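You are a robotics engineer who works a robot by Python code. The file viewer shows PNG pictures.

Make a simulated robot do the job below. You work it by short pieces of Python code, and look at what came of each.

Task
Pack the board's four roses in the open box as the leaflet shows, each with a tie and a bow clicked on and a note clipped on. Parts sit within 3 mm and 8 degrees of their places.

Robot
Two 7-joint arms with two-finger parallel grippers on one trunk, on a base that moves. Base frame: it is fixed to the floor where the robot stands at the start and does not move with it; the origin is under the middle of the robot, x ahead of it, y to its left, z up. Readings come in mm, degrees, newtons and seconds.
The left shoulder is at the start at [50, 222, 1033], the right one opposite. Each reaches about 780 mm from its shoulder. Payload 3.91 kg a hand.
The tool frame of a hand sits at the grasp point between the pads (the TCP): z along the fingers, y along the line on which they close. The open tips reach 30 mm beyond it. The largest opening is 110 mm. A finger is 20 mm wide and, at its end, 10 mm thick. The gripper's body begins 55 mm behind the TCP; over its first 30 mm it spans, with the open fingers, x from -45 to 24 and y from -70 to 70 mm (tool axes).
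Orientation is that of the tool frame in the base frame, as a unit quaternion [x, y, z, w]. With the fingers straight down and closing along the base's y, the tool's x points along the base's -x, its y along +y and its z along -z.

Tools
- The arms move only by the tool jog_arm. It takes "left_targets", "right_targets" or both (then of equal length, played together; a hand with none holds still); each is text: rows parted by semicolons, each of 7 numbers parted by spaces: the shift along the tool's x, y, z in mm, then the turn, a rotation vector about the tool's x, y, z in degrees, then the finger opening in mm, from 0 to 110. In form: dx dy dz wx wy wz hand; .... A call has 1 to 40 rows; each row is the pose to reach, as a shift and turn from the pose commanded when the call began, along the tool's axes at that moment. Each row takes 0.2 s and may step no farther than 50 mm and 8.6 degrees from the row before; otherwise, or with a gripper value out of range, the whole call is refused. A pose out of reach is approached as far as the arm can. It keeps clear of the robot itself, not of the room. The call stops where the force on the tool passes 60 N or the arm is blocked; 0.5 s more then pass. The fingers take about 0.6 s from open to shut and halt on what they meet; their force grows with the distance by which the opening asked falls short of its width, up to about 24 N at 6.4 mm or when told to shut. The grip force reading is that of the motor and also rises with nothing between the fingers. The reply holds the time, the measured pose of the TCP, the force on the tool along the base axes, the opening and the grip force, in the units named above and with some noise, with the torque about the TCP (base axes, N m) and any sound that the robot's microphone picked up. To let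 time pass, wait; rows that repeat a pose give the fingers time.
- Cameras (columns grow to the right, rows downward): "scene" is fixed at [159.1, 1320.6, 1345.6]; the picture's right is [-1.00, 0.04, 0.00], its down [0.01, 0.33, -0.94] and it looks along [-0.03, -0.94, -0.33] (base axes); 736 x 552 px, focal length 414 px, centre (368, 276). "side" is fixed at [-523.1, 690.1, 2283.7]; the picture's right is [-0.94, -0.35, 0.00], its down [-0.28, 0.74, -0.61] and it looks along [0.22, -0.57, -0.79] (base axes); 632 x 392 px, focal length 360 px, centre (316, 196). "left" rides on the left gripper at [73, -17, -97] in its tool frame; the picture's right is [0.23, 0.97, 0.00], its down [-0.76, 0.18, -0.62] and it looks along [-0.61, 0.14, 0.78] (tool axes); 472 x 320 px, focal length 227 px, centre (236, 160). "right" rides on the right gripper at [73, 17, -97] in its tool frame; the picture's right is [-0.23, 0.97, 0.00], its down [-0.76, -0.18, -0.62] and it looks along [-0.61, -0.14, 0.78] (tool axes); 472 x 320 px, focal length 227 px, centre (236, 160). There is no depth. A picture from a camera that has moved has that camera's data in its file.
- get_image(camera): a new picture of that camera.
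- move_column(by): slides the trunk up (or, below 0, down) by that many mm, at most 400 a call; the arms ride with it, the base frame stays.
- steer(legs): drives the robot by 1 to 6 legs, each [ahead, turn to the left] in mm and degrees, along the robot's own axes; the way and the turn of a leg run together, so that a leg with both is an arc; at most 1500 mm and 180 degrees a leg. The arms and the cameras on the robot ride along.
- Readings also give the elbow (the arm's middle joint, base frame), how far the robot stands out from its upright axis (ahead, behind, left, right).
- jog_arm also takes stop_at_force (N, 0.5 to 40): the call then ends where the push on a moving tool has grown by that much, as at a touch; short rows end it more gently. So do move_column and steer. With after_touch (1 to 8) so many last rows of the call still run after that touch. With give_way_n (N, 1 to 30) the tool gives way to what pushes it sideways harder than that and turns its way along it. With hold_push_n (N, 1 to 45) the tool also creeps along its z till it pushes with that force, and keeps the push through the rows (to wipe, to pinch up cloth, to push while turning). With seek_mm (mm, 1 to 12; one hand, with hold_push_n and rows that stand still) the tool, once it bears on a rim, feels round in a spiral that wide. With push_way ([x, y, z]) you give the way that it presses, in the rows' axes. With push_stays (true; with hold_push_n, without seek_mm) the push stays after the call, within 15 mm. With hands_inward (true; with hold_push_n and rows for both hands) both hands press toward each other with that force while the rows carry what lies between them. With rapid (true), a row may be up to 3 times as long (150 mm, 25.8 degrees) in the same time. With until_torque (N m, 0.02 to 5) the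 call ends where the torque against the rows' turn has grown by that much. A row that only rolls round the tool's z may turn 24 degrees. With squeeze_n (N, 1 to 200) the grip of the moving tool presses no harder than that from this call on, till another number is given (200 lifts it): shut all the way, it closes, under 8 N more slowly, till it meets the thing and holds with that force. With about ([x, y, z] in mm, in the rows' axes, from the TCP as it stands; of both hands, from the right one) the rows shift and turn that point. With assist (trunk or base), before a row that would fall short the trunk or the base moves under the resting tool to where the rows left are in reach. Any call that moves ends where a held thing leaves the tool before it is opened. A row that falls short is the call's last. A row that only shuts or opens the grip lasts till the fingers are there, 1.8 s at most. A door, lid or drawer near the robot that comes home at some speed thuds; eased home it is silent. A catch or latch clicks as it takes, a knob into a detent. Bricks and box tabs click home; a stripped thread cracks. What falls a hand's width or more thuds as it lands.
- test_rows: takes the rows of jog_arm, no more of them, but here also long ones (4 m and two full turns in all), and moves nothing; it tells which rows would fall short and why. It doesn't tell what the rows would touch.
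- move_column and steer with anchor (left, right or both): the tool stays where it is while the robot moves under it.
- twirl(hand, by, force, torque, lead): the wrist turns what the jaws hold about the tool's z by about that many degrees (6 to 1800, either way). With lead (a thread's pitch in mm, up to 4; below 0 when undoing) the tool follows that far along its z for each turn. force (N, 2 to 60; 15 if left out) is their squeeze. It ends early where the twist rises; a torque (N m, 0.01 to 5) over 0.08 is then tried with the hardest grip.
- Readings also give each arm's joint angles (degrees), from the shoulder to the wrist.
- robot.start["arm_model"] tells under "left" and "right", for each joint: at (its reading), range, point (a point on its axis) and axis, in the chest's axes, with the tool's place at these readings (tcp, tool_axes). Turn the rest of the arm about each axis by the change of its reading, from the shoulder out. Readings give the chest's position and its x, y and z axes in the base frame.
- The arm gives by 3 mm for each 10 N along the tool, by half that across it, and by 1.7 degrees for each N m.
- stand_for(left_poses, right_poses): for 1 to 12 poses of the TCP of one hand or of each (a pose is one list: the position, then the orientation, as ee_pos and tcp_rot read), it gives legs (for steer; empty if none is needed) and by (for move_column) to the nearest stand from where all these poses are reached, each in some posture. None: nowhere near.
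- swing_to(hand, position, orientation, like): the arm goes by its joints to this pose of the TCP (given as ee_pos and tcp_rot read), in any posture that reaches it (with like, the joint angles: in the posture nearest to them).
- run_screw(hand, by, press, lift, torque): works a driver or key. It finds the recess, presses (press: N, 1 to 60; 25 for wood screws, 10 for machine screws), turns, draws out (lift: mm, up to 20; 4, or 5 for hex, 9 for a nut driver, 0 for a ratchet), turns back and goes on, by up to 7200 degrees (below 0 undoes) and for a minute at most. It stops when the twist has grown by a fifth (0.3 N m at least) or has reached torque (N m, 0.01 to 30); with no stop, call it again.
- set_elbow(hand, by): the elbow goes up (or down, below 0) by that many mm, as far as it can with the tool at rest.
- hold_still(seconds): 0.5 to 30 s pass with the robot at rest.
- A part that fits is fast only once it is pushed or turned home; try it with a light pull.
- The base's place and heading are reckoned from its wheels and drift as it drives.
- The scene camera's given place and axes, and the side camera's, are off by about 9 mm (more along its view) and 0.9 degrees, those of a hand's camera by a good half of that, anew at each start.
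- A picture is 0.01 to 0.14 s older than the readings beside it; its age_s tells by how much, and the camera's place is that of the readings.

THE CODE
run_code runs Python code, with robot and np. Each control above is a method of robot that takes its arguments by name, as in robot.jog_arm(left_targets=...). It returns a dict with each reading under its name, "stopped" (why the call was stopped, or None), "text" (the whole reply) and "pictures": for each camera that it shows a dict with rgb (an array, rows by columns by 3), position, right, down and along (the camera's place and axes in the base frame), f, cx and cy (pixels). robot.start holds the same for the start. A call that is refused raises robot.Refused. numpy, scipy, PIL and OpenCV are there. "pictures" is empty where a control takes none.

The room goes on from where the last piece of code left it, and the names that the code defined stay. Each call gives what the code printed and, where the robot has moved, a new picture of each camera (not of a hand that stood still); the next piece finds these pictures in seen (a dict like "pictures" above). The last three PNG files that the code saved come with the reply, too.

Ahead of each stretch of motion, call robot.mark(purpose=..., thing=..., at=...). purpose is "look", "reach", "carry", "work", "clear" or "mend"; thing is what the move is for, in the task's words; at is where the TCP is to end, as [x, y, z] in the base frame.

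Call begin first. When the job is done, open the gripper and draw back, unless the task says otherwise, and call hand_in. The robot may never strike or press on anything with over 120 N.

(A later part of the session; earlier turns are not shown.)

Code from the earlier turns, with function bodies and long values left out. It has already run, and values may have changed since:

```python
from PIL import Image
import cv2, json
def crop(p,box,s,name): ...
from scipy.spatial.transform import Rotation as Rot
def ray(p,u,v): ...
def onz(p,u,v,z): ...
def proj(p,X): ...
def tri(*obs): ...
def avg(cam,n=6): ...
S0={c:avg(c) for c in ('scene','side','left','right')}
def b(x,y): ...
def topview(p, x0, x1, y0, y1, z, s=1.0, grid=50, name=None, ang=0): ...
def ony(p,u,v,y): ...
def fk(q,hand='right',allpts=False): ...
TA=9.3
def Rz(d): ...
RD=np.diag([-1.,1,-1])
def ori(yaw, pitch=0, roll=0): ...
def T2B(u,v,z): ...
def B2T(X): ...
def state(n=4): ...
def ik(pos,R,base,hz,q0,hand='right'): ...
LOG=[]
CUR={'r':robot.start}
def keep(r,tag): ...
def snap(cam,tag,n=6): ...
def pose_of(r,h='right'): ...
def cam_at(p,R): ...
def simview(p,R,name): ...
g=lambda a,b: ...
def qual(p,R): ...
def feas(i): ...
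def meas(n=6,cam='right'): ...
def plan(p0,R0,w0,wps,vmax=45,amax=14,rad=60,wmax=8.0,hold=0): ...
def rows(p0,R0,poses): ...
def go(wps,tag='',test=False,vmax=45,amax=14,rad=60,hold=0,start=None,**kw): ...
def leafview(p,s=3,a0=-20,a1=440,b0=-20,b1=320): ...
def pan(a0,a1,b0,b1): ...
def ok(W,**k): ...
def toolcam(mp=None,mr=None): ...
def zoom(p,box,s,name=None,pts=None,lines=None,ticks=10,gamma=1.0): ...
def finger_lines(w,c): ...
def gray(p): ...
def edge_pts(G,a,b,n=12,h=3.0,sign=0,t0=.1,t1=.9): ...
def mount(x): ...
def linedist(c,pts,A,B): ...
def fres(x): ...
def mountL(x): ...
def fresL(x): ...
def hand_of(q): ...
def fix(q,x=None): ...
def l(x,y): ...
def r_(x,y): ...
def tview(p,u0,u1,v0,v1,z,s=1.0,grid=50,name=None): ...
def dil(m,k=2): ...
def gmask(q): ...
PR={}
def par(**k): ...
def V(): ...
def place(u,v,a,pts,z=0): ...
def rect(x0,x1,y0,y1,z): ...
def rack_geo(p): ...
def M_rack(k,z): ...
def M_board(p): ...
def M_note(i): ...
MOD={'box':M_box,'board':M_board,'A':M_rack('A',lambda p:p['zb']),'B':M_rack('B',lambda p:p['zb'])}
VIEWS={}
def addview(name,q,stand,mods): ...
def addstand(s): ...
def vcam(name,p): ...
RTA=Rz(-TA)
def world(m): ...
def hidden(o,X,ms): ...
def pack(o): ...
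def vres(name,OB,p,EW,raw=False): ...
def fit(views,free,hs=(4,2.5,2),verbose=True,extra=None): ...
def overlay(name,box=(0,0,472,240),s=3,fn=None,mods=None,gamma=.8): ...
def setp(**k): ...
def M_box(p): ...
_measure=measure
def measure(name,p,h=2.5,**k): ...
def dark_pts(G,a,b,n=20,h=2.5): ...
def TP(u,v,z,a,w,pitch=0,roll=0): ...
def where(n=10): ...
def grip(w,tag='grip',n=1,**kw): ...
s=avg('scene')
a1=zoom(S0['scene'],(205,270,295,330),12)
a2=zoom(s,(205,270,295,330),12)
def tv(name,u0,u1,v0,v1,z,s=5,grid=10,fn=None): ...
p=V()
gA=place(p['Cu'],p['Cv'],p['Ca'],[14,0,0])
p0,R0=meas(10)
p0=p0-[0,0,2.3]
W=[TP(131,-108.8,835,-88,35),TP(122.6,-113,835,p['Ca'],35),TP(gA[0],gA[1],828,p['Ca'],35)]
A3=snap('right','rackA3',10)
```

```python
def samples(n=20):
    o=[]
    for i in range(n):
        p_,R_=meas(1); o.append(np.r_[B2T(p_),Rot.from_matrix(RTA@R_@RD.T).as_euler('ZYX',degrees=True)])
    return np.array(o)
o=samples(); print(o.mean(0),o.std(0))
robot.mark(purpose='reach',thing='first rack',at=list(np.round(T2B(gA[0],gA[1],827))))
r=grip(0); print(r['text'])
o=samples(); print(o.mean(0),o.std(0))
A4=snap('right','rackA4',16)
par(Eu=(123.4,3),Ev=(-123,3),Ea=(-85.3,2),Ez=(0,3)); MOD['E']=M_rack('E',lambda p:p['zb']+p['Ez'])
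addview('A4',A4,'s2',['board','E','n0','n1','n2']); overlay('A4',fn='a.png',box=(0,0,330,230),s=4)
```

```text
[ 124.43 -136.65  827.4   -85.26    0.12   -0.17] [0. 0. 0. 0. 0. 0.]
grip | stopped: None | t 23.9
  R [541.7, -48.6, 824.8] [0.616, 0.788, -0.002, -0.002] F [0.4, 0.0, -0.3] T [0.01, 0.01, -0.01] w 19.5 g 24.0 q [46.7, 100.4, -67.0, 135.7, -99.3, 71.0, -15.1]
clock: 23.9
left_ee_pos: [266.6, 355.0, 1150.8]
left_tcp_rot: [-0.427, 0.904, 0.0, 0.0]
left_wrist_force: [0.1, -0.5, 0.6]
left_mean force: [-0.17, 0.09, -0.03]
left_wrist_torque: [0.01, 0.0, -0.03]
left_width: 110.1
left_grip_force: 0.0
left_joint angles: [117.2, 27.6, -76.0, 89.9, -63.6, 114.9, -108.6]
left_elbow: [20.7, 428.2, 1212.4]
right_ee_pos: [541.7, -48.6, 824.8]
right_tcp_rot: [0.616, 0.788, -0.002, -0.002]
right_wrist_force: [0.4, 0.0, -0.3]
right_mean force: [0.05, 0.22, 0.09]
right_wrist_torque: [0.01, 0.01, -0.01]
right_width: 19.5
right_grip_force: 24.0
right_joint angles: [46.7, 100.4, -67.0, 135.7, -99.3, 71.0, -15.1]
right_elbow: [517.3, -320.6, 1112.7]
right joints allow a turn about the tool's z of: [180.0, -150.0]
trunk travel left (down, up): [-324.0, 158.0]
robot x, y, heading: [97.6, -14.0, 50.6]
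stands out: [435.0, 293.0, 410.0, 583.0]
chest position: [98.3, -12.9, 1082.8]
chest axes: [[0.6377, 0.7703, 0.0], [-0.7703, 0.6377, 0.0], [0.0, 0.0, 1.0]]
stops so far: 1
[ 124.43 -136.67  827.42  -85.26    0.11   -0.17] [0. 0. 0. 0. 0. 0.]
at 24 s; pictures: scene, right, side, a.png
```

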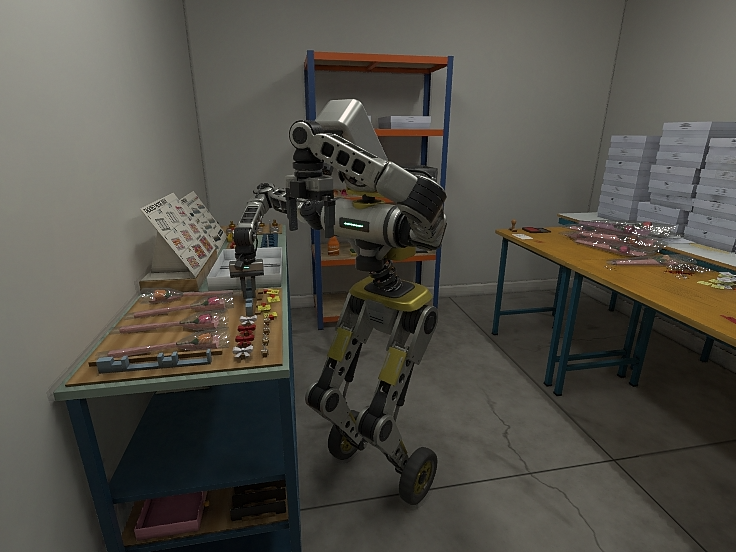

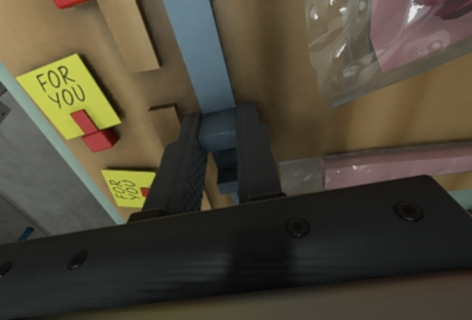

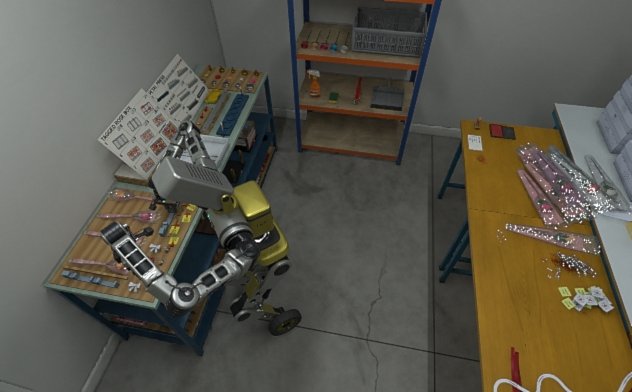

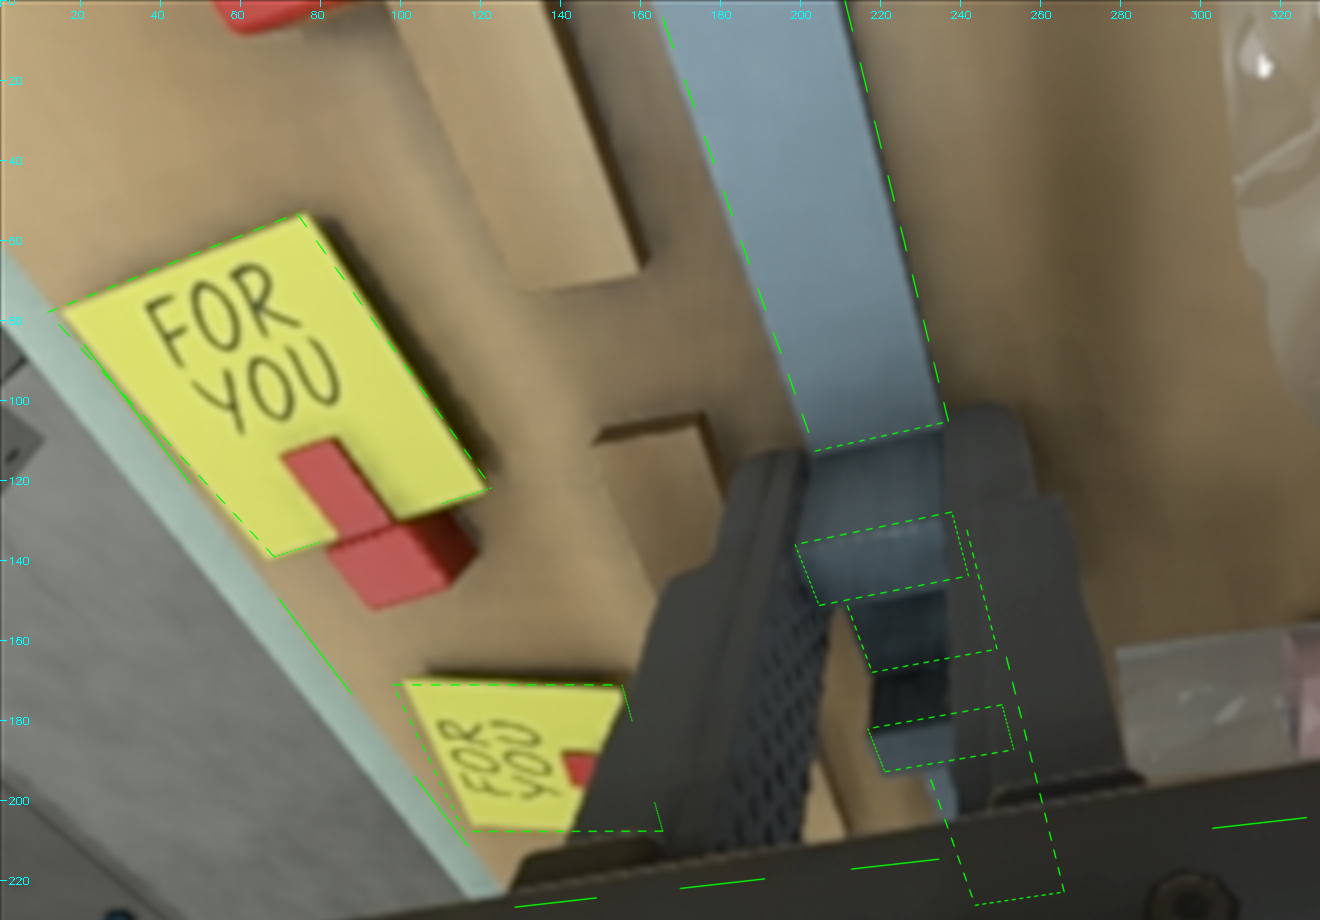

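```python
for q in LOG:
    if q['cam']!='right': continue
    r=q['r']; pc,Rc=hand_of(q); pr,Rr_=pose_of(r)
    pf,Rf=fk(r['right_joint angles']); A=np.array(r['chest axes']).T; pf=A@pf+r['chest position']; Rf=A@Rf
    print('%-7s'%q['tag'],'cam-tcp',pc-pr,'in tool',Rr_.T@(pc-pr),np.degrees(Rot.from_matrix(Rc@Rr_.T).as_rotvec()),'| fk-tcp',pf-pr,np.degrees(Rot.from_matrix(Rf@Rr_.T).as_rotvec()),'chest',r['chest position'],r['left_ee_pos'])
```

```text
start   cam-tcp [ 0.87 -0.76  1.01] in tool [-0.87 -0.76 -1.01] [-0.1   0.02  0.  ] | fk-tcp [-0.71 -0.23 -0.83] [ 0.05  0.   -0.  ] chest [-0.3, -0.3, 1032.3] [389.1, 105.5, 1100.1]
s1      cam-tcp [-1.39 -0.47  1.16] in tool [ 1.23 -0.8  -1.16] [ 0.05 -0.03  0.02] | fk-tcp [ 1.17  0.11 -0.43] [-0.01 -0.22 -0.13] chest [100.5, -12.2, 1082.0] [502.4, -8.6, 1151.2]
s2      cam-tcp [-0.21 -1.36  2.69] in tool [ 1.18 -0.71 -2.69] [ 0.02  0.03 -0.03] | fk-tcp [1.1  0.9  0.58] [ 0.07 -0.03  0.  ] chest [100.6, -12.3, 1082.0] [267.5, 354.2, 1150.2]
leaf1   cam-tcp [ 0.5  -0.69 -0.2 ] in tool [-0.33 -0.65  0.48] [-0.07  0.14  0.05] | fk-tcp [ 0.3  -0.49 -1.13] [-0.05  0.08  0.03] chest [99.4, -12.6, 1084.0] [267.2, 354.4, 1150.2]
leaf2   cam-tcp [-0.4  -2.17  1.24] in tool [-0.13 -2.28 -1.11] [-0.06 -0.02  0.03] | fk-tcp [ 0.2  -0.19  0.93] [-0.06 -0.15 -0.05] chest [100.0, -11.8, 1082.1] [267.2, 354.3, 1150.4]
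box1    cam-tcp [ 0.56 -0.39  0.76] in tool [-0.53  0.49 -0.72] [-0.03 -0.1   0.21] | fk-tcp [-0.28 -0.18 -0.52] [-0.01 -0.05  0.06] chest [98.9, -12.9, 1082.4] [267.3, 354.4, 1150.0]
rackA1  cam-tcp [-0.37 -1.01  2.27] in tool [-0.95 -0.52 -2.27] [ 0.1  -0.06  0.1 ] | fk-tcp [-1.28  0.03 -0.63] [ 0.09 -0.04  0.03] chest [98.9, -12.9, 1082.4] [267.2, 354.4, 1150.2]
rackA2  cam-tcp [ 1.01 -2.16  1.12] in tool [-2.31  0.59 -1.12] [-0.02 -0.13  0.11] | fk-tcp [-0.15 -1.49 -0.37] [ 0.02 -0.08  0.01] chest [97.7, -12.7, 1082.7] [266.1, 354.1, 1152.2]
rackA3  cam-tcp [ 0.88 -1.02  2.5 ] in tool [-1.2  0.6 -2.5] [ 0.12 -0.13  0.07] | fk-tcp [-0.32 -0.75  1.7 ] [ 0.16 -0.23 -0.11] chest [98.3, -12.9, 1082.8] [266.6, 355.0, 1150.9]
rackA4  cam-tcp [ 0.88 -1.04  2.62] in tool [-1.22  0.59 -2.62] [ 0.1  -0.13  0.07] | fk-tcp [-0.29 -0.78  1.8 ] [ 0.16 -0.23 -0.11] chest [98.3, -12.9, 1082.8] [266.6, 355.0, 1150.8]
at 24 s; pictures: none, as the robot has not moved
```

```python
_hand_cam=hand_of
def hand_of(q):
    pc,Rc=_hand_cam(q); h=q['cam']; r=q['r']; pr,Rr_=pose_of(r,h)
    pf,Rf=fk(r[h+'_joint angles'],h); A=np.array(r['chest axes']).T; pf=A@pf+r['chest position']; Rf=Rot.from_matrix(A@Rf).as_matrix()
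    return .4*pc+.4*pr+.2*pf, Rot.from_matrix([Rc,Rr_,Rf]).mean([.5,.35,.15]).as_matrix()
_meas=meas
def meas(n=1):
    q=dict(robot.get_image(camera='right')['pictures']['right']); q['cam']='right'; q['r']=CUR['r']; return hand_of(q)
def addview(name,q,stand,mods):
    VIEWS[name]=dict(q=q,stand=stand,mods=list(mods),hand=hand_of(q),mask=gmask(q),G=q['rgb'].astype(np.float32),base=np.array(q['r']['chest position'])*[1,1,0])
    for i in range(6): par(**{'%s_%d'%(name,i):(0,.55 if i<3 else .08)})
for k in list(VIEWS): addview(k,VIEWS[k]['q'],VIEWS[k]['stand'],VIEWS[k]['mods'])
def vhand(name,p=None):
    """fitted hand pose of a view, table frame"""
    p=p or V(); c=vcam(name,p); mp,mr=mount(np.array([p['mr%d'%i] for i in range(6)]))
    R=np.array([c['right'],c['down'],c['along']]).T@mr.T; return c['position']-R@mp,R
par(Cz=(0,.01),Ez=(0,.3))
vs=list(VIEWS)
OB=fit(vs,['.*'],hs=(3,2))
p=V(); hp_,R_=vhand('A4'); print('hand',hp_,Rot.from_matrix(R_@RD.T).as_euler('ZYX',degrees=True))
print('rack origin in tool',R_.T@([p['Eu'],p['Ev'],p['zb']+p['Ez']]-hp_),'axis',R_.T@Rz(p['Ea'])[:,0])
```

```text
bu=152.38(0.48) bv=-468.90(0.66) ba=0.07(0.10) bL=199.58(0.47) bW=135.10(0.34) zr=832.03(0.71) zt=776.81(0.58) bt=2.55(0.14) g=75.17(0.19) gi=11.43(0.39) gw=3.54(0.73) gh=4.43(1.19) ft=2.90(0.58) du=257.32(0.57) dv=42.82(0.39) da=1.09(0.08) dL=280.11(0.36) dW=249.38(0.45) zb=783.97(0.44) w=10.10(0.03) H=33.70(0.26) hb=7.79(0.29) hn=20.53(0.29) s0=-130.84(0.25) s1=-98.80(0.36) s2=-75.40(0.27) s3=-65.76(0.26) s4=7.59(0.22) s5=17.72(0.23) s6=41.28(0.25) s7=50.76(0.28) s8=123.95(0.32) Au=130.79(0.26) Av=-93.58(0.33) Aa=-88.42(0.08) Bu=313.55(0.75) Bv=282.26(0.57) Ba=179.78(0.14) nh=20.53(0.05) nw=20.52(0.05) zn=791.02(0.43) n0u=44.89(0.32) n0v=-187.58(0.33) n0a=169.68(0.48) n1u=39.68(0.28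) n1v=-112.60(0.28) n1a=98.67(0.22) n2u=67.61(0.29) n2v=-37.72(0.27) n2a=94.82(0.20) n3u=45.11(0.35) n3v=19.38(0.35) n3a=-81.80(0.68) mr0=-10.18(0.16) mr1=4.17(0.18) mr2=8.05(0.21) mr3=-0.81(0.05) mr4=-0.15(0.06) mr5=-0.10(0.07) ml0=6.16(0.24) ml1=3.56(0.24) ml2=5.17(0.30) ml3=-0.15(0.06) ml4=0.23(0.08) ml5=-0.22(0.10) s0x=-3.39(0.63) s0y=-4.16(0.95) s0h=0.40(0.09) s1x=-0.84(0.67) s1y=-3.92(0.89) s1h=0.68(0.09) Cu=122.73(0.26) Cv=-122.70(0.36) Ca=-85.39(0.10) Cz=0.00(0.01) Eu=122.27(0.32) Ev=-122.78(0.41) Ea=-85.28(0.16) Ez=0.22(0.26)
  L0 347 med|e| 0.15 [-0.01 -0.54  1.06  0.01 -0.08  0.03]
  R0 276 med|e| 0.11 [-0.02  0.51  0.24  0.05 -0.02 -0.02]
  L1 420 med|e| 0.10 [-0.28  0.08 -0.08 -0.04 -0.    0.01]
  R1 277 med|e| 0.11 [ 0.27 -0.12  0.19  0.   -0.06 -0.03]
  R2 226 med|e| 0.15 [-0.89 -0.34  0.26  0.02  0.07  0.07]
  L2 48 med|e| 0.20 [ 0.39 -0.42 -0.32 -0.06  0.04 -0.03]
  B1 334 med|e| 0.10 [ 0.65 -0.07  0.28 -0.04 -0.04  0.06]
  A1 274 med|e| 0.11 [-0.21  0.58 -0.95  0.04  0.02 -0.  ]
  K2 34 med|e| 0.27 [-0.75 -0.12 -0.33  0.    0.05 -0.02]
  A2 225 med|e| 0.21 [ 0.77 -0.37 -0.67 -0.03  0.03 -0.05]
  A3 214 med|e| 0.15 [ 0.15  0.34  0.2  -0.    0.04 -0.03]
  A4 184 med|e| 0.16 [-0.07  0.19  0.04 -0.    0.02 -0.03]
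hand [ 123.89 -135.92  826.25] [-85.34   0.09  -0.23]
rack origin in tool [13.16 -0.38 42.07] axis [-1.  0. -0.]
at 24 s; pictures: none, as the robot has not moved
```

```python
p=V(); INH=np.array([13.16,0,42.07])
def groove(side,p=None):
    p=p or V(); return place(p['bu'],p['bv'],p['ba'],[0,side*p['g'],p['zt']+p['ft']])
gt=groove(-1); a=p['ba']-180; tcp=gt-(Rz(a)@RD)@INH; print(tcp,a)
robot.mark(purpose='carry',thing='first rack',at=list(np.round(T2B(*tcp))))
W=[TP(124,-137,905,-85.3,0),TP(150,-330,935,-130,0),TP(tcp[0],tcp[1],930,a,0)]
if ok(W,rad=60,vmax=40,amax=10):
    r=go(W,'carry',vmax=40,amax=10); where()
    H1=snap('right','hoverG1',16); addview('H1',H1,'s2',['box']); overlay('H1',fn='a.png')
```

```text
[ 139.31 -544.09  821.79] -179.93405467452533
carry | stopped: None | t 27.8
  R [624.0, -449.9, 930.0] [0.997, 0.081, -0.002, 0.0] F [-0.2, 0.8, 0.3] T [0.0, 0.01, 0.03] w 19.5 g 23.9 q [63.9, 138.4, -87.5, 82.9, -68.6, 78.1, -16.3]
   ["right joints allow a turn about the tool's z of: [260.0, -160.0]", 'stops so far: 1']
   at u,v,z [ 140.75 -544.55  930.76] yaw 179.98 pitch 0.25 roll -0.03
at 28 s; pictures: scene, right, side, a.png
```

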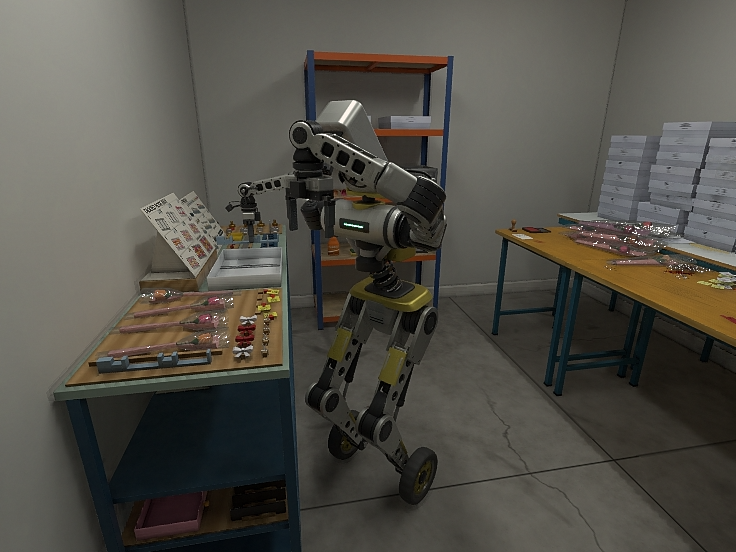

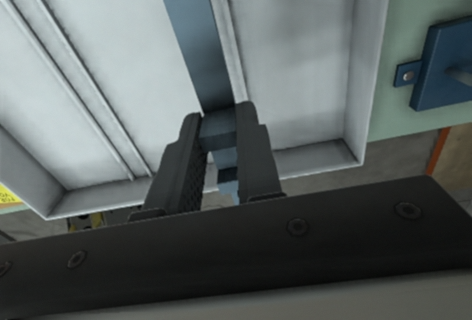

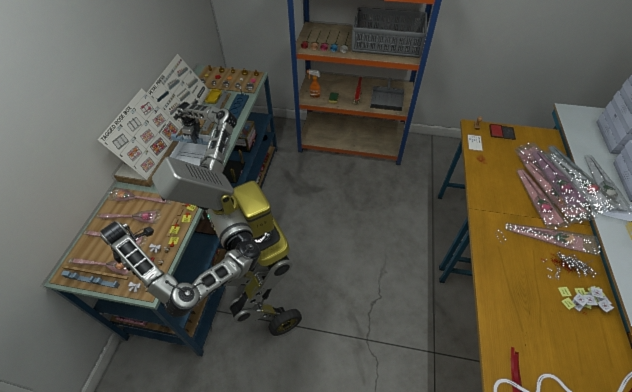

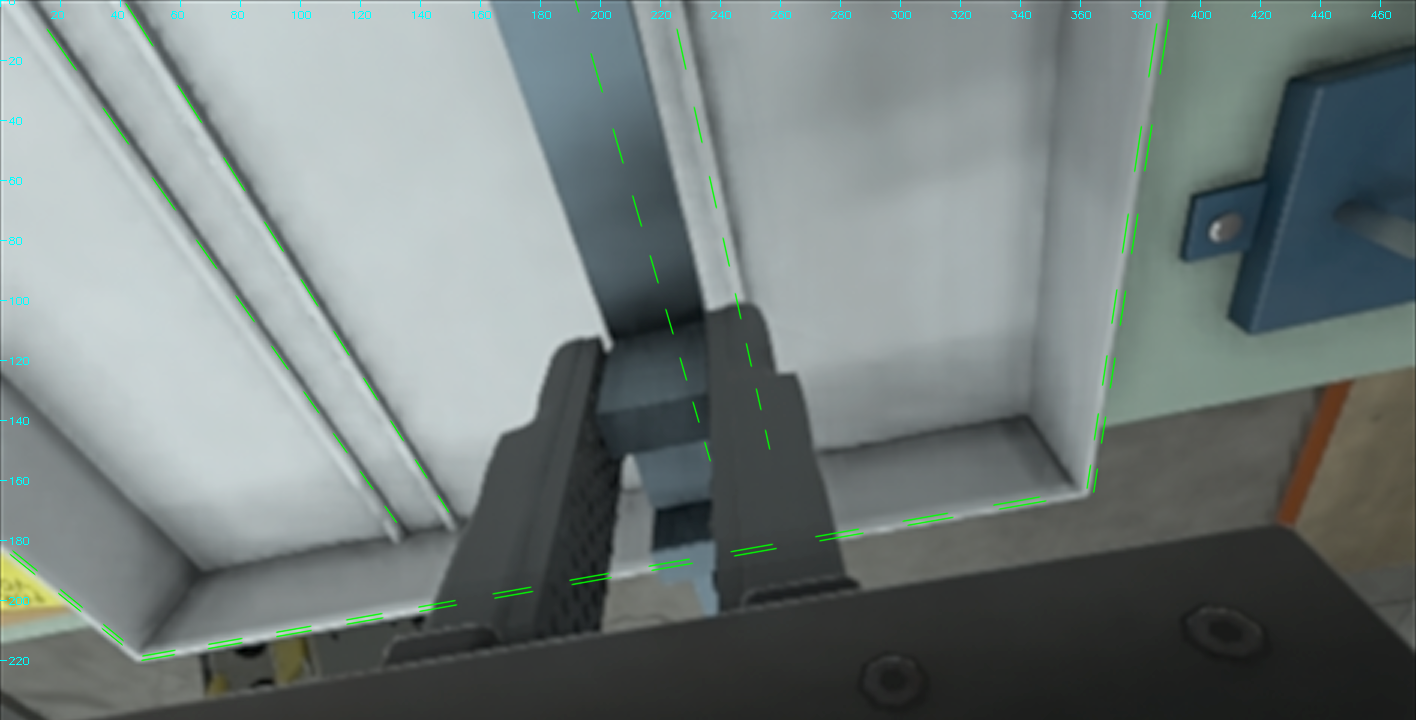

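```python
_Mbox=M_box
def M_box2(p):
    m=_Mbox(p); W_,L_,t,zf=p['bW'],p['bL'],p['bt'],p['zt']+p['ft']
    for c in(-p['g'],p['g']):
        for y in (c-p['gi']-p['gw'],c+p['gi']):
            m['ed'].append(([-W_+10,y,zf+p['gh']/2],[W_-10,y,zf+p['gh']/2])); m['ty'].append('d'); m['side'].append(np.array([0,-1,0]))
    m['ed']+=rect(-W_+t,W_-t,-L_+t,L_-t,zf); m['ty']+=['d']*4; m['side']+=[None]*4
    return m
MOD['box']=M_box2
# face-on side test must come before the neighbour test
def measure(name,p,h=2.5,**k):
    c=vcam(name,p); saved={}
    for key in VIEWS[name]['mods']:
        m=MOD[key](p)
        if 'side' in m:
            Ew,R,t=world(m); m=dict(m); ed=list(m['ed'])
            for j,sd_ in enumerate(m['side']):
                if sd_ is not None and (c['position']-Ew[j].mean(0))@(R@sd_)<(5 if key=='box' and j<12 else 25 if key=='box' else 0): ed[j]=(ed[j][0],ed[j][0])
            m['ed']=ed; saved[key]=MOD[key]; MOD[key]=(lambda mm: (lambda p: mm))(m)
    try: return _measure(name,p,h,**k)
    finally: MOD.update(saved)
def held_mask(name,polys):
    m=VIEWS[name]['mask']
    for poly in polys: cv2.fillPoly(m,[np.array(poly,np.int32)],1)
held_mask('H1',[[(158,0),(215,0),(240,105),(245,210),(195,215),(198,115)]])
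vs=list(VIEWS); OB=fit(vs,['.*'],hs=(2.5,2))
p=V(); hp_,R_=vhand('H1'); print('hand',hp_,Rot.from_matrix(R_@RD.T).as_euler('ZYX',degrees=True))
h4,R4=vhand('A4'); print('in hand',R4.T@([p['Eu'],p['Ev'],p['zb']+p['Ez']]-h4),R4.T@Rz(p['Ea'])[:,0]*100)
for v in ('B1','H1'):
    e=vres(v,{'box':OB[v]['box']},p,{},True); j=OB[v]['box'][0]; print(v,{int(k):round(float(np.median(e[j==k])),2) for k in set(j)})
Image.fromarray(np.hstack([zoom(A4,(150,0,290,215),5),zoom(H1,(150,0,290,215),5)])).save('a.png')
```

```text
bu=152.34(0.37) bv=-468.41(0.39) ba=0.01(0.08) bL=199.61(0.27) bW=135.26(0.21) zr=831.66(0.46) zt=777.81(0.51) bt=2.62(0.13) g=74.96(0.16) gi=10.79(0.32) gw=4.74(0.60) gh=1.47(0.92) ft=4.40(0.43) du=257.14(0.56) dv=42.88(0.37) da=1.07(0.07) dL=279.71(0.33) dW=249.05(0.43) zb=784.49(0.40) w=10.09(0.03) H=33.61(0.25) hb=7.69(0.29) hn=20.44(0.28) s0=-130.67(0.24) s1=-98.66(0.33) s2=-75.34(0.26) s3=-65.65(0.26) s4=7.61(0.22) s5=17.70(0.23) s6=41.24(0.25) s7=50.69(0.27) s8=123.81(0.31) Au=130.68(0.26) Av=-93.42(0.31) Aa=-88.46(0.08) Bu=313.51(0.69) Bv=281.91(0.56) Ba=179.70(0.13) nh=20.50(0.05) nw=20.50(0.05) zn=791.43(0.38) n0u=44.87(0.29) n0v=-187.28(0.30) n0a=169.43(0.48) n1u=39.64(0.27) n1v=-112.38(0.27) n1a=98.71(0.21) n2u=67.58(0.29) n2v=-37.63(0.27) n2a=94.80(0.20) n3u=45.19(0.35) n3v=19.46(0.35) n3a=-81.85(0.68) mr0=-10.19(0.15) mr1=4.16(0.16) mr2=8.03(0.20) mr3=-0.82(0.04) mr4=-0.13(0.05) mr5=-0.08(0.07) ml0=6.10(0.23) ml1=3.61(0.23) ml2=5.08(0.29) ml3=-0.14(0.06) ml4=0.27(0.08) ml5=-0.19(0.09) s0x=-2.95(0.59) s0y=-3.83(0.89) s0h=0.39(0.09) s1x=-0.51(0.63) s1y=-3.59(0.85) s1h=0.66(0.09) Cu=122.60(0.26) Cv=-122.45(0.34) Ca=-85.41(0.10) Cz=0.00(0.01) Eu=122.08(0.31) Ev=-122.56(0.39) Ea=-85.28(0.16) Ez=0.19(0.26)
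  L0 378 med|e| 0.14 [-0.1  -0.61  1.2   0.01 -0.08  0.02]
  R0 368 med|e| 0.18 [ 0.07  0.58  0.05  0.07  0.   -0.01]
  L1 498 med|e| 0.12 [-0.32 -0.08 -0.12 -0.02  0.01  0.01]
  R1 378 med|e| 0.17 [ 0.32  0.05 -0.17  0.03 -0.04 -0.04]
  R2 240 med|e| 0.16 [-0.78 -0.24  0.27  0.02  0.05  0.06]
  L2 48 med|e| 0.27 [ 0.59 -0.37 -0.3  -0.05  0.02 -0.02]
  B1 398 med|e| 0.11 [ 0.59  0.18  0.4  -0.05 -0.03  0.06]
  A1 273 med|e| 0.13 [-0.36  0.61 -0.75  0.01  0.03 -0.02]
  K2 46 med|e| 0.26 [-0.73 -0.12 -0.36  0.    0.04 -0.01]
  A2 224 med|e| 0.20 [ 0.63 -0.34 -0.4  -0.04  0.04 -0.06]
  A3 212 med|e| 0.14 [-0.01  0.41  0.45 -0.01  0.06 -0.04]
  A4 181 med|e| 0.14 [-0.3   0.25  0.28 -0.01  0.02 -0.03]
  H1 250 med|e| 0.12 [ 0.43 -0.62 -0.64 -0.05 -0.02  0.03]
hand [ 141.07 -545.23  930.12] [-179.99   -0.23    0.02]
in hand [13.28 -0.33 41.82] [-100.      0.11   -0.15]
B1 {1: 0.23, 3: -0.08, 6: 0.4, 10: 0.01, 12: 0.09, 13: 0.01, 14: -0.07, 15: -0.03, 21: -0.14, 23: 0.3}
H1 {0: 0.14, 2: -0.0, 3: -0.2, 18: 0.01, 19: 0.0, 20: -0.6, 22: -0.51, 23: 0.09}
at 28 s; pictures: a.png
```

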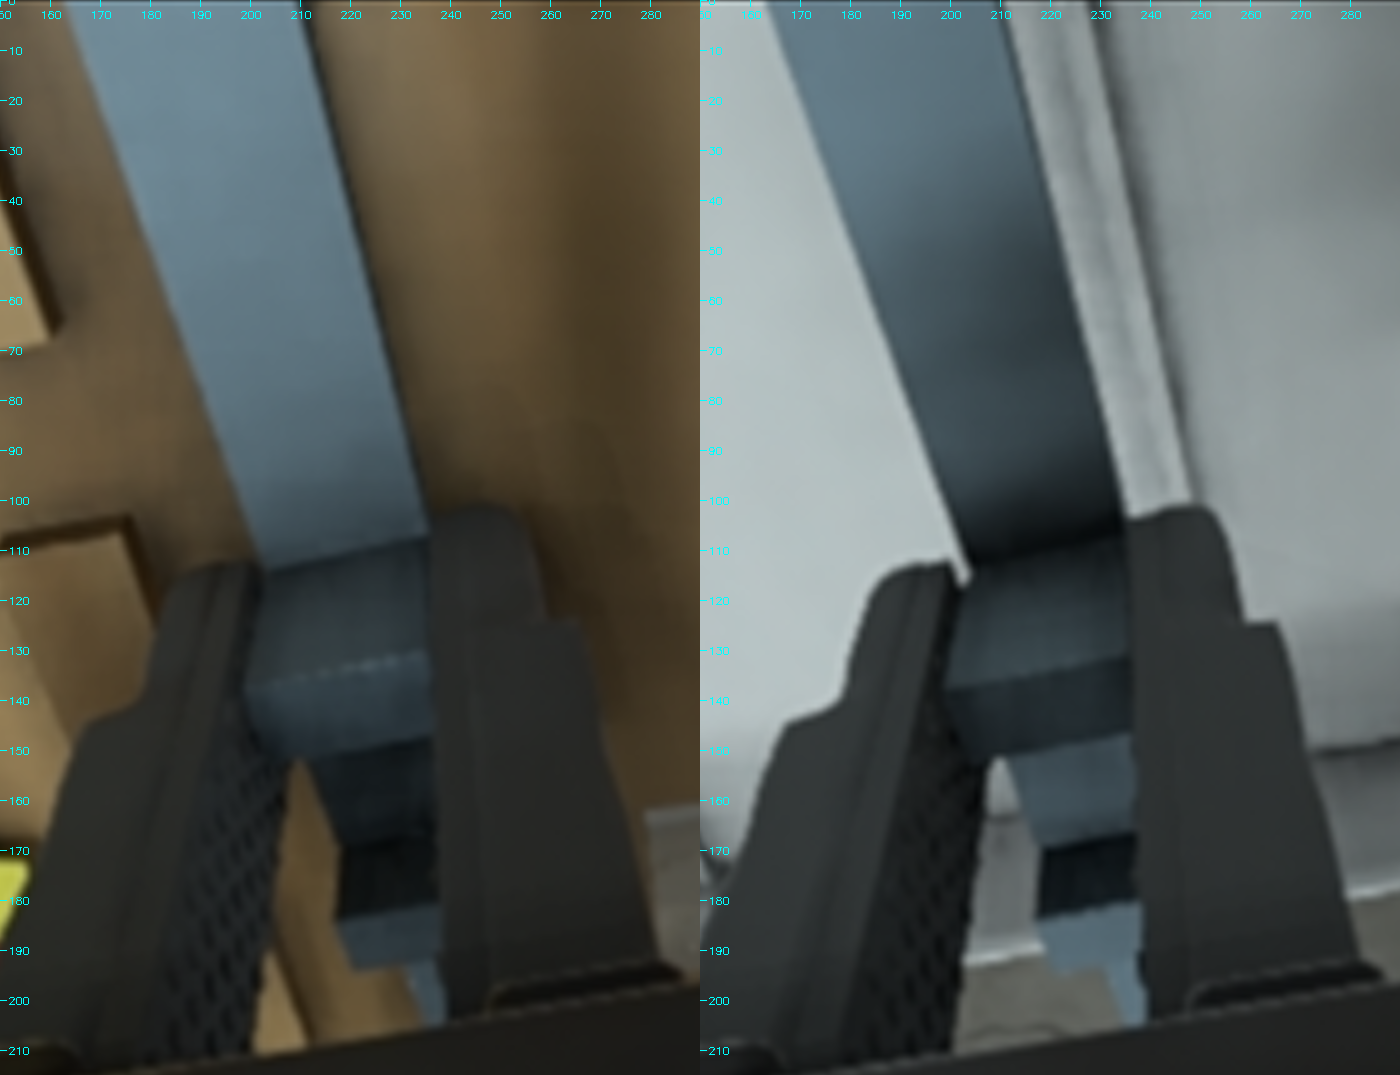

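```python
CMD={}
def setcmd(name):
    hp_,R_=vhand(name); CMD['p']=T2B(*hp_); CMD['R']=Rz(TA)@R_
def mv(wps,tag='',**kw):
    """move on from the commanded pose, chained"""
    r=go(wps,tag,start=(CMD['p'],CMD['R']),**kw)
    if r['stopped']: CMD['p'],CMD['R']=meas()
    else: CMD['p'],CMD['R']=np.array(wps[-1][0],float),wps[-1][1]
    where(); return r
setcmd('H1')
r=mv([TP(139.06,-543.55,880,-179.99,0)],'above rim',vmax=25,amax=10)
r=mv([TP(139.06,-543.55,819,-179.99,0)],'lower',vmax=5,amax=5,stop_at_force=3)
H2=snap('right','setG1',10); addview('H2',H2,'s2',['box']); overlay('H2',fn='a.png')
```

```text
above rim | stopped: None | t 29.1
  R [621.3, -447.7, 879.8] [0.997, 0.081, 0.002, 0.001] F [-0.3, -0.7, -0.1] T [0.02, 0.01, 0.01] w 19.5 g 23.8 q [67.2, 137.0, -95.7, 84.7, -70.5, 70.7, -15.4]
   ["right joints allow a turn about the tool's z of: [260.0, -160.0]", 'stops so far: 1']
   at u,v,z [ 137.71 -542.7   880.24] yaw -179.96 pitch -0.24 roll 0.07
lower | stopped: stopped in row 13 (right hand): the force on the tool changed by as much as was asked; the commanded pose now lies on the row's line, as far along as the tool got | t 32.4
  R [622.5, -447.1, 820.6] [0.997, 0.081, 0.002, 0.001] F [0.3, 0.6, 0.6] T [-0.02, 0.07, -0.01] w 19.5 g 24.0 q [72.9, 133.1, -105.8, 82.8, -73.3, 63.8, -14.8]
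   ["right joints allow a turn about the tool's z of: [260.0, -160.0]", 'stops so far: 1', "stopped in row 13 (right hand): the force on the tool changed by as much as was asked; the commanded pose now lies on the row's line, as far along as the tool got"]
   at u,v,z [ 139.2  -542.18  822.09] yaw -179.97 pitch -0.24 roll 0.05
at 32 s; pictures: scene, right, side, a.png
```

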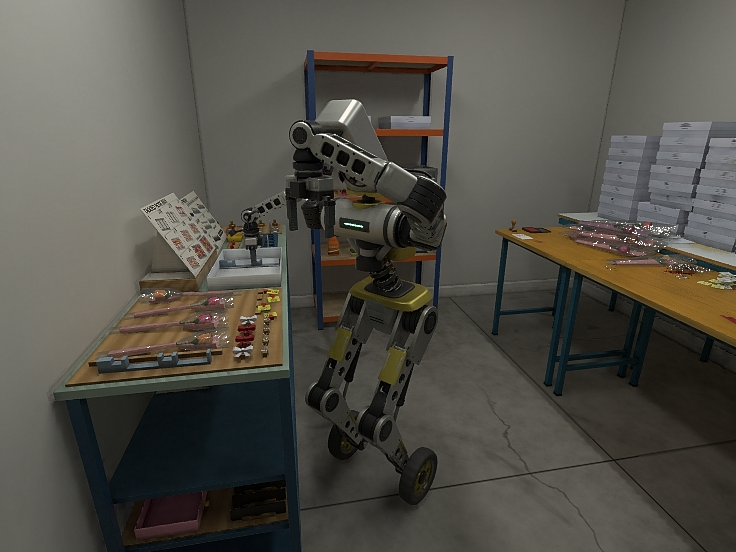

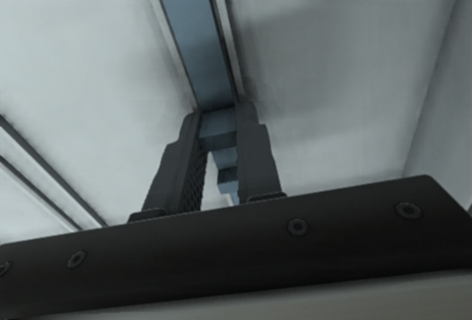

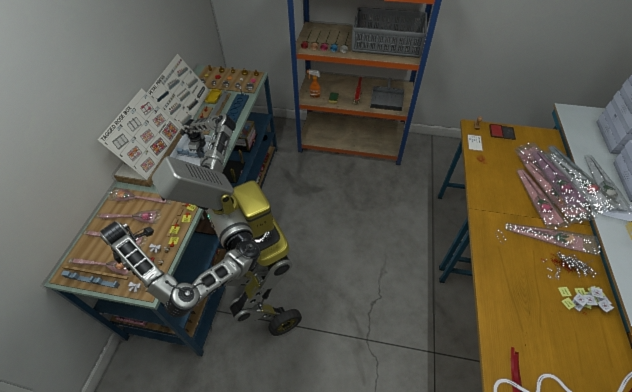

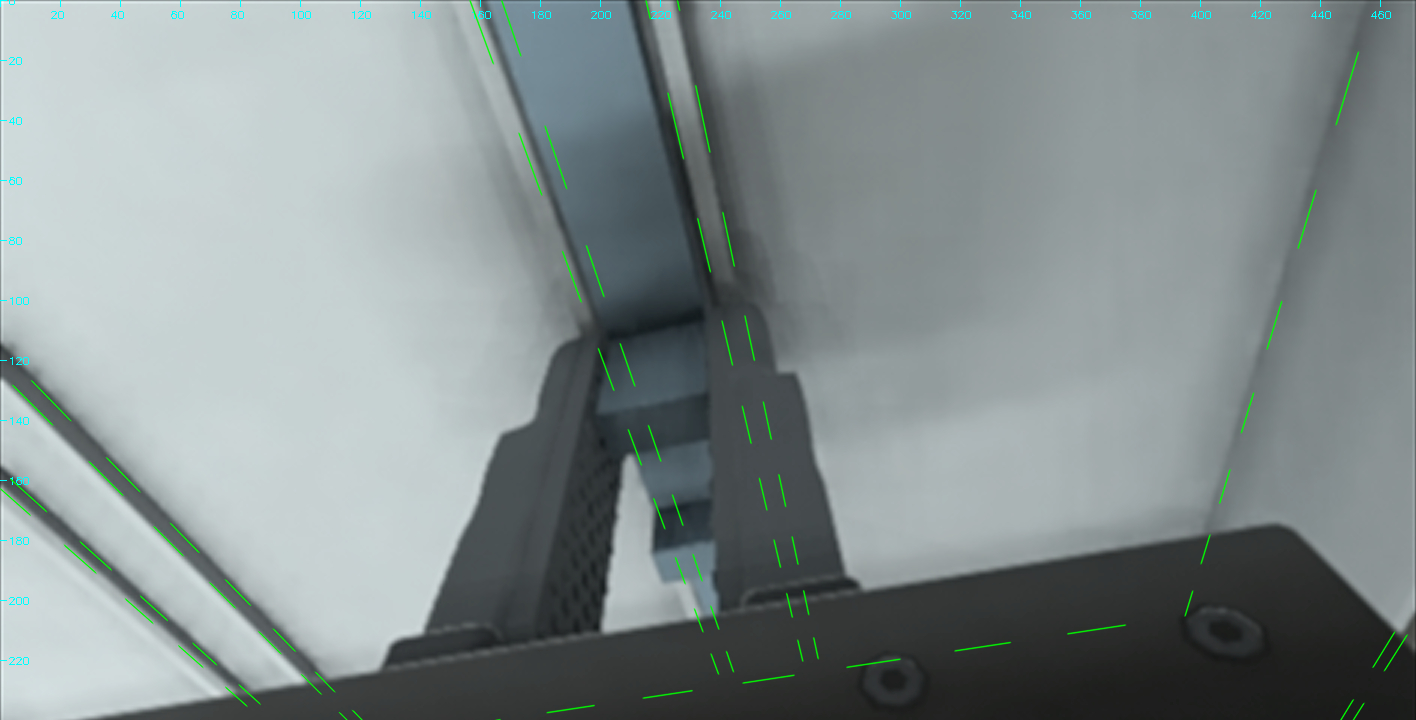

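```python
p=V(); gB=place(p['Bu'],p['Bv'],p['Ba'],[13,0,0]); print(gB)
aB=p['Ba']-180
def tipat(u,v,z,a,w,pitch,back=0):
    """TCP pose such that the point 20 mm beyond the TCP is at u,v,z; back: draw back along the tool"""
    R=ori(TA+a,pitch); return (T2B(u,v,z)-R[:,2]*(20+back),R,w)
GB=tipat(gB[0],gB[1],808.5,aB,38,20); HB=tipat(gB[0],gB[1],808.5,aB,60,20,back=70)
print(B2T(GB[0]),B2T(HB[0]))
W=[TP(139,-543,915,-180,50),TP(230,-270,950,-120,60),TP(290,30,950,-50,60,10),HB]
p0,R0=meas()
print(robot.test_rows(right_targets=rows(p0,R0,plan(p0,R0,30,W+[GB],rad=80)))['text'],len(plan(p0,R0,30,W,rad=80)))
gt=groove(1); PBk=tipat(gt[0]+13,gt[1],804,-180,0,20)
for X in (GB,HB,PBk): print(ik(X[0],X[1],(98.5,-12.8,50.4),1082,np.array([80,60,-90,40,-80,70,-100.]) if X is not PBk else np.array([70,130,-95,90,-70,70,0.])))
```

```text
[300.51 281.97   0.  ]
[293.67 282.01 827.29] [269.73 282.14 893.07]
every row is in reach 28
(array([  86.16,    5.14, -104.09,   32.64,  -99.32,   72.4 , -106.74]), np.float64(0.0006625769275785726))
(array([  93.7 ,    9.88, -102.15,   46.51,  -99.16,   80.18, -100.19]), np.float64(0.0002703287019411571))
(array([ 63.03, 115.65, -93.17,  91.89, -73.38,  81.84,  12.59]), np.float64(0.00014480232137170318))
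at 32 s; pictures: scene, side
```

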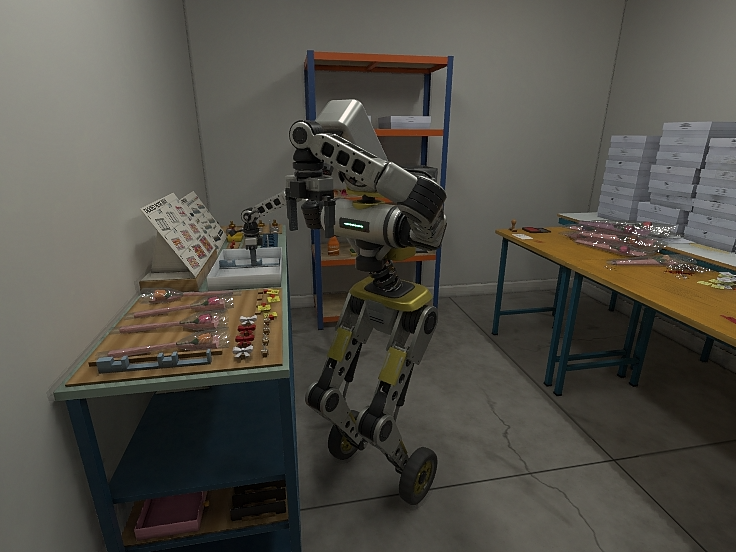

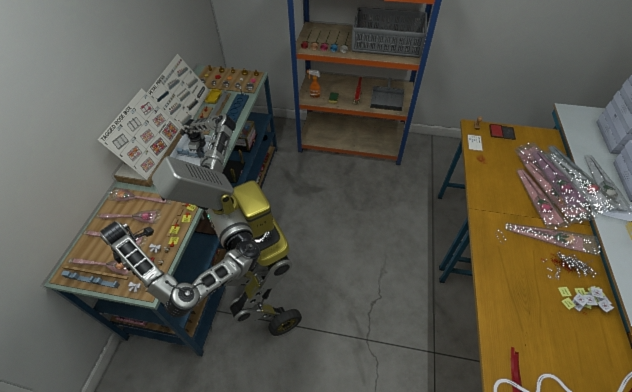

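```python
robot.mark(purpose='clear',thing='first rack',at=list(np.round(T2B(139,-543,915))))
r=grip(36,'open')
robot.mark(purpose='reach',thing='second rack',at=list(np.round(GB[0])))
W=[TP(139,-543,915,-180,50),TP(210,-270,950,-120,60),TP(280,30,950,-50,60,10),HB]
if ok(W,rad=80):
    r=go(W,'hoverB',rad=80); where()
    HBv=snap('right','rackB1',16); addview('B2',HBv,'s2',['board','B']); overlay('B2',fn='a.png')
    crop(avg('scene'),(190,230,300,300),10,'b.png')
```

```text
open | stopped: None | t 32.9
  R [622.5, -447.1, 820.6] [0.997, 0.081, 0.002, 0.0] F [-0.2, -0.6, 0.2] T [0.02, -0.05, -0.04] w 36.5 g 0.1 q [72.9, 133.1, -105.8, 82.8, -73.3, 63.8, -14.8]
hoverB | stopped: None | t 39.0
  R [618.9, 385.4, 893.9] [-0.078, 0.982, 0.013, 0.171] F [-0.7, -1.0, 0.8] T [-0.01, 0.01, -0.02] w 59.8 g 0.1 q [87.9, 10.6, -87.1, 46.7, -112.6, 86.3, -102.1]
   ["right joints allow a turn about the tool's z of: [280.0, -70.0]", 'stops so far: 1']
   at u,v,z [270.31 280.5  894.08] yaw -0.15 pitch 19.75 roll -0.18
at 39 s; pictures: scene, right, side, a.png, b.png
```

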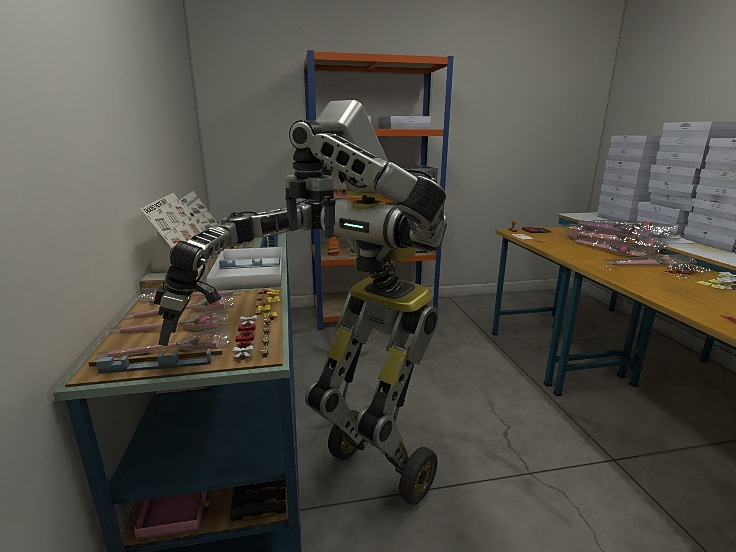

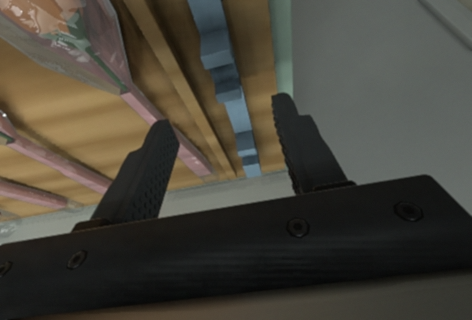

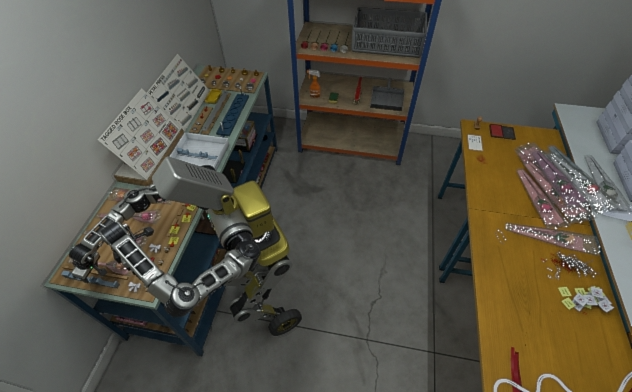

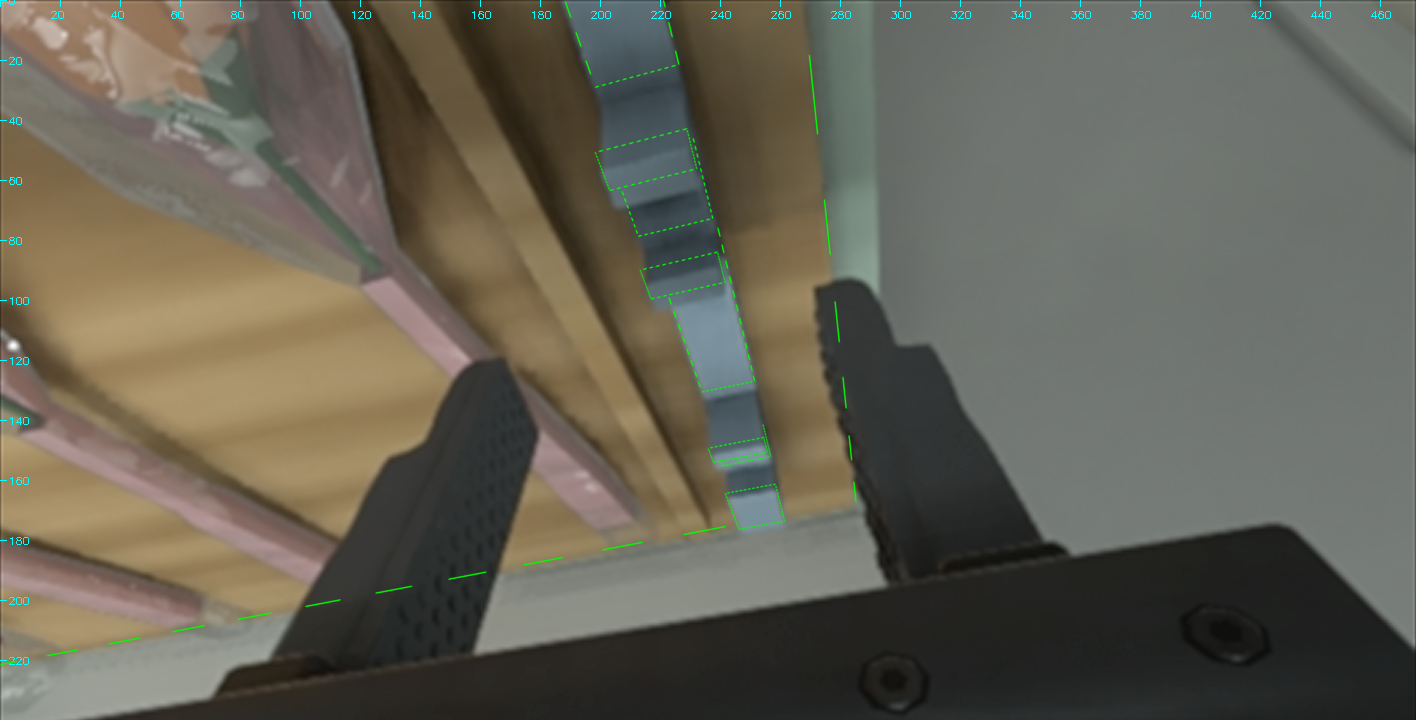

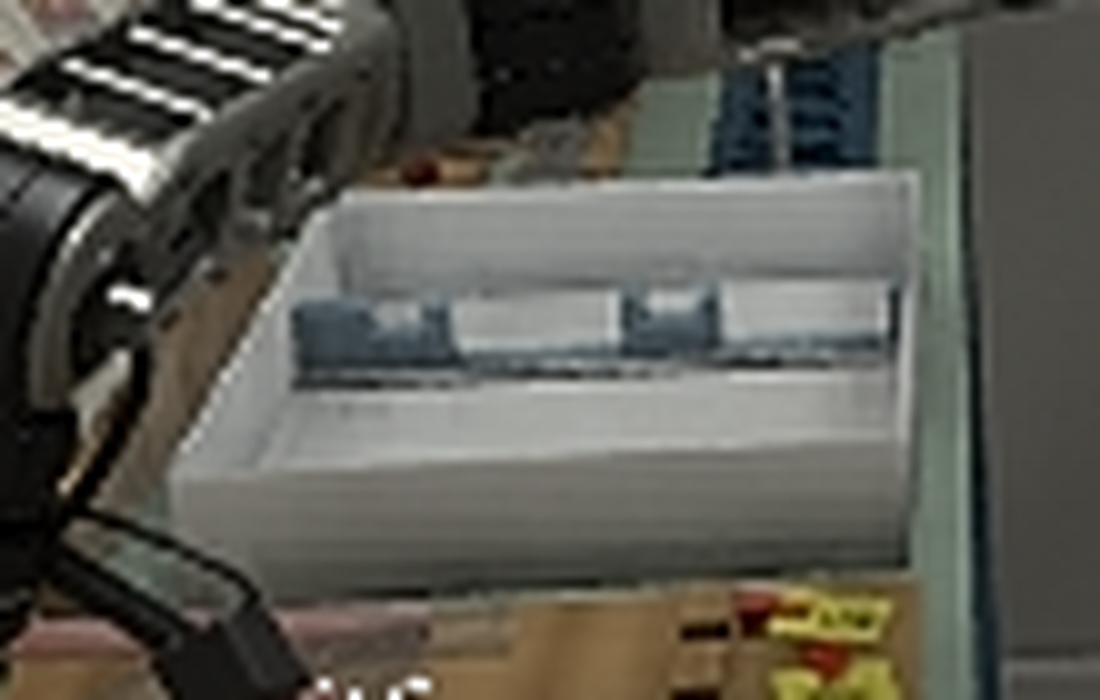

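```python
PR['Bu'][0]+=4.5
OB=fit(['B2'],['B[uva]'],hs=(4,2.5))
overlay('B2',fn='a.png',box=(150,0,310,200),s=5)
vs=[v for v in VIEWS if v!='H2']; OB=fit(vs,['.*'],hs=(2.5,2))
overlay('B2',fn='b.png',box=(150,0,310,200),s=5)
overlay('L1',fn='c.png',box=(360,40,472,190),s=7)
```

```text
Bu=318.15(0.10) Bv=281.66(0.07) Ba=179.84(0.08)
  B2 155 med|e| 0.29 [0. 0. 0. 0. 0. 0.]
bu=151.87(0.35) bv=-468.57(0.38) ba=-0.18(0.07) bL=199.85(0.26) bW=135.30(0.20) zr=831.75(0.45) zt=778.17(0.49) bt=2.62(0.13) g=74.96(0.16) gi=10.60(0.32) gw=5.12(0.58) gh=1.02(0.89) ft=4.51(0.42) du=258.48(0.45) dv=42.57(0.29) da=0.84(0.06) dL=279.80(0.28) dW=248.97(0.38) zb=784.76(0.38) w=10.07(0.03) H=33.62(0.24) hb=7.86(0.26) hn=20.52(0.26) s0=-130.70(0.22) s1=-98.64(0.32) s2=-75.35(0.25) s3=-65.69(0.24) s4=7.46(0.21) s5=17.54(0.22) s6=40.98(0.24) s7=50.61(0.25) s8=123.68(0.29) Au=131.45(0.23) Av=-93.45(0.30) Aa=-88.69(0.07) Bu=315.96(0.52) Bv=281.40(0.39) Ba=179.62(0.09) nh=20.47(0.05) nw=20.48(0.05) zn=791.69(0.36) n0u=45.39(0.28) n0v=-186.88(0.29) n0a=169.06(0.48) n1u=40.38(0.25) n1v=-111.98(0.26) n1a=98.50(0.21) n2u=68.57(0.25) n2v=-37.41(0.25) n2a=94.59(0.19) n3u=46.47(0.30) n3v=19.82(0.32) n3a=-82.04(0.67) mr0=-10.14(0.15) mr1=4.47(0.15) mr2=8.05(0.20) mr3=-0.81(0.04) mr4=-0.19(0.05) mr5=0.09(0.06) ml0=6.26(0.23) ml1=3.78(0.22) ml2=5.09(0.29) ml3=-0.16(0.06) ml4=0.20(0.07) ml5=-0.08(0.09) s0x=-2.47(0.58) s0y=-2.61(0.87) s0h=0.31(0.08) s1x=-0.34(0.61) s1y=-2.61(0.84) s1h=0.57(0.08) Cu=123.19(0.24) Cv=-122.40(0.33) Ca=-85.63(0.09) Cz=0.00(0.01) Eu=122.60(0.30) Ev=-122.51(0.38) Ea=-85.50(0.15) Ez=0.16(0.26)
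  L0 379 med|e| 0.13 [ 0.11 -0.76  1.27  0.02 -0.08  0.01]
  R0 368 med|e| 0.18 [-0.13  0.73  0.    0.08  0.03  0.02]
  L1 496 med|e| 0.12 [-0.12 -0.31 -0.06  0.    0.02 -0.  ]
  R1 379 med|e| 0.18 [ 0.12  0.29 -0.12  0.06 -0.02  0.01]
  R2 240 med|e| 0.16 [-0.14 -0.18  0.25  0.04 -0.01  0.02]
  L2 47 med|e| 0.15 [ 0.02 -0.34 -0.08 -0.05  0.   -0.02]
  B1 397 med|e| 0.10 [ 0.59  0.31  0.47 -0.04 -0.03  0.06]
  A1 273 med|e| 0.12 [ 0.16  0.83 -0.72  0.01  0.   -0.03]
  K2 47 med|e| 0.26 [-0.95 -0.15 -0.44  0.01  0.06 -0.03]
  A2 225 med|e| 0.23 [ 1.07 -0.26 -0.41 -0.04  0.03 -0.07]
  A3 213 med|e| 0.14 [ 0.36  0.53  0.48 -0.01  0.04 -0.06]
  A4 182 med|e| 0.18 [ 0.    0.34  0.28 -0.01 -0.   -0.05]
  H1 263 med|e| 0.11 [ 0.12 -0.81 -0.48 -0.07 -0.01  0.03]
  B2 156 med|e| 0.18 [-1.25 -0.55 -0.55 -0.03 -0.01 -0.02]
at 39 s; pictures: a.png, b.png, c.png
```

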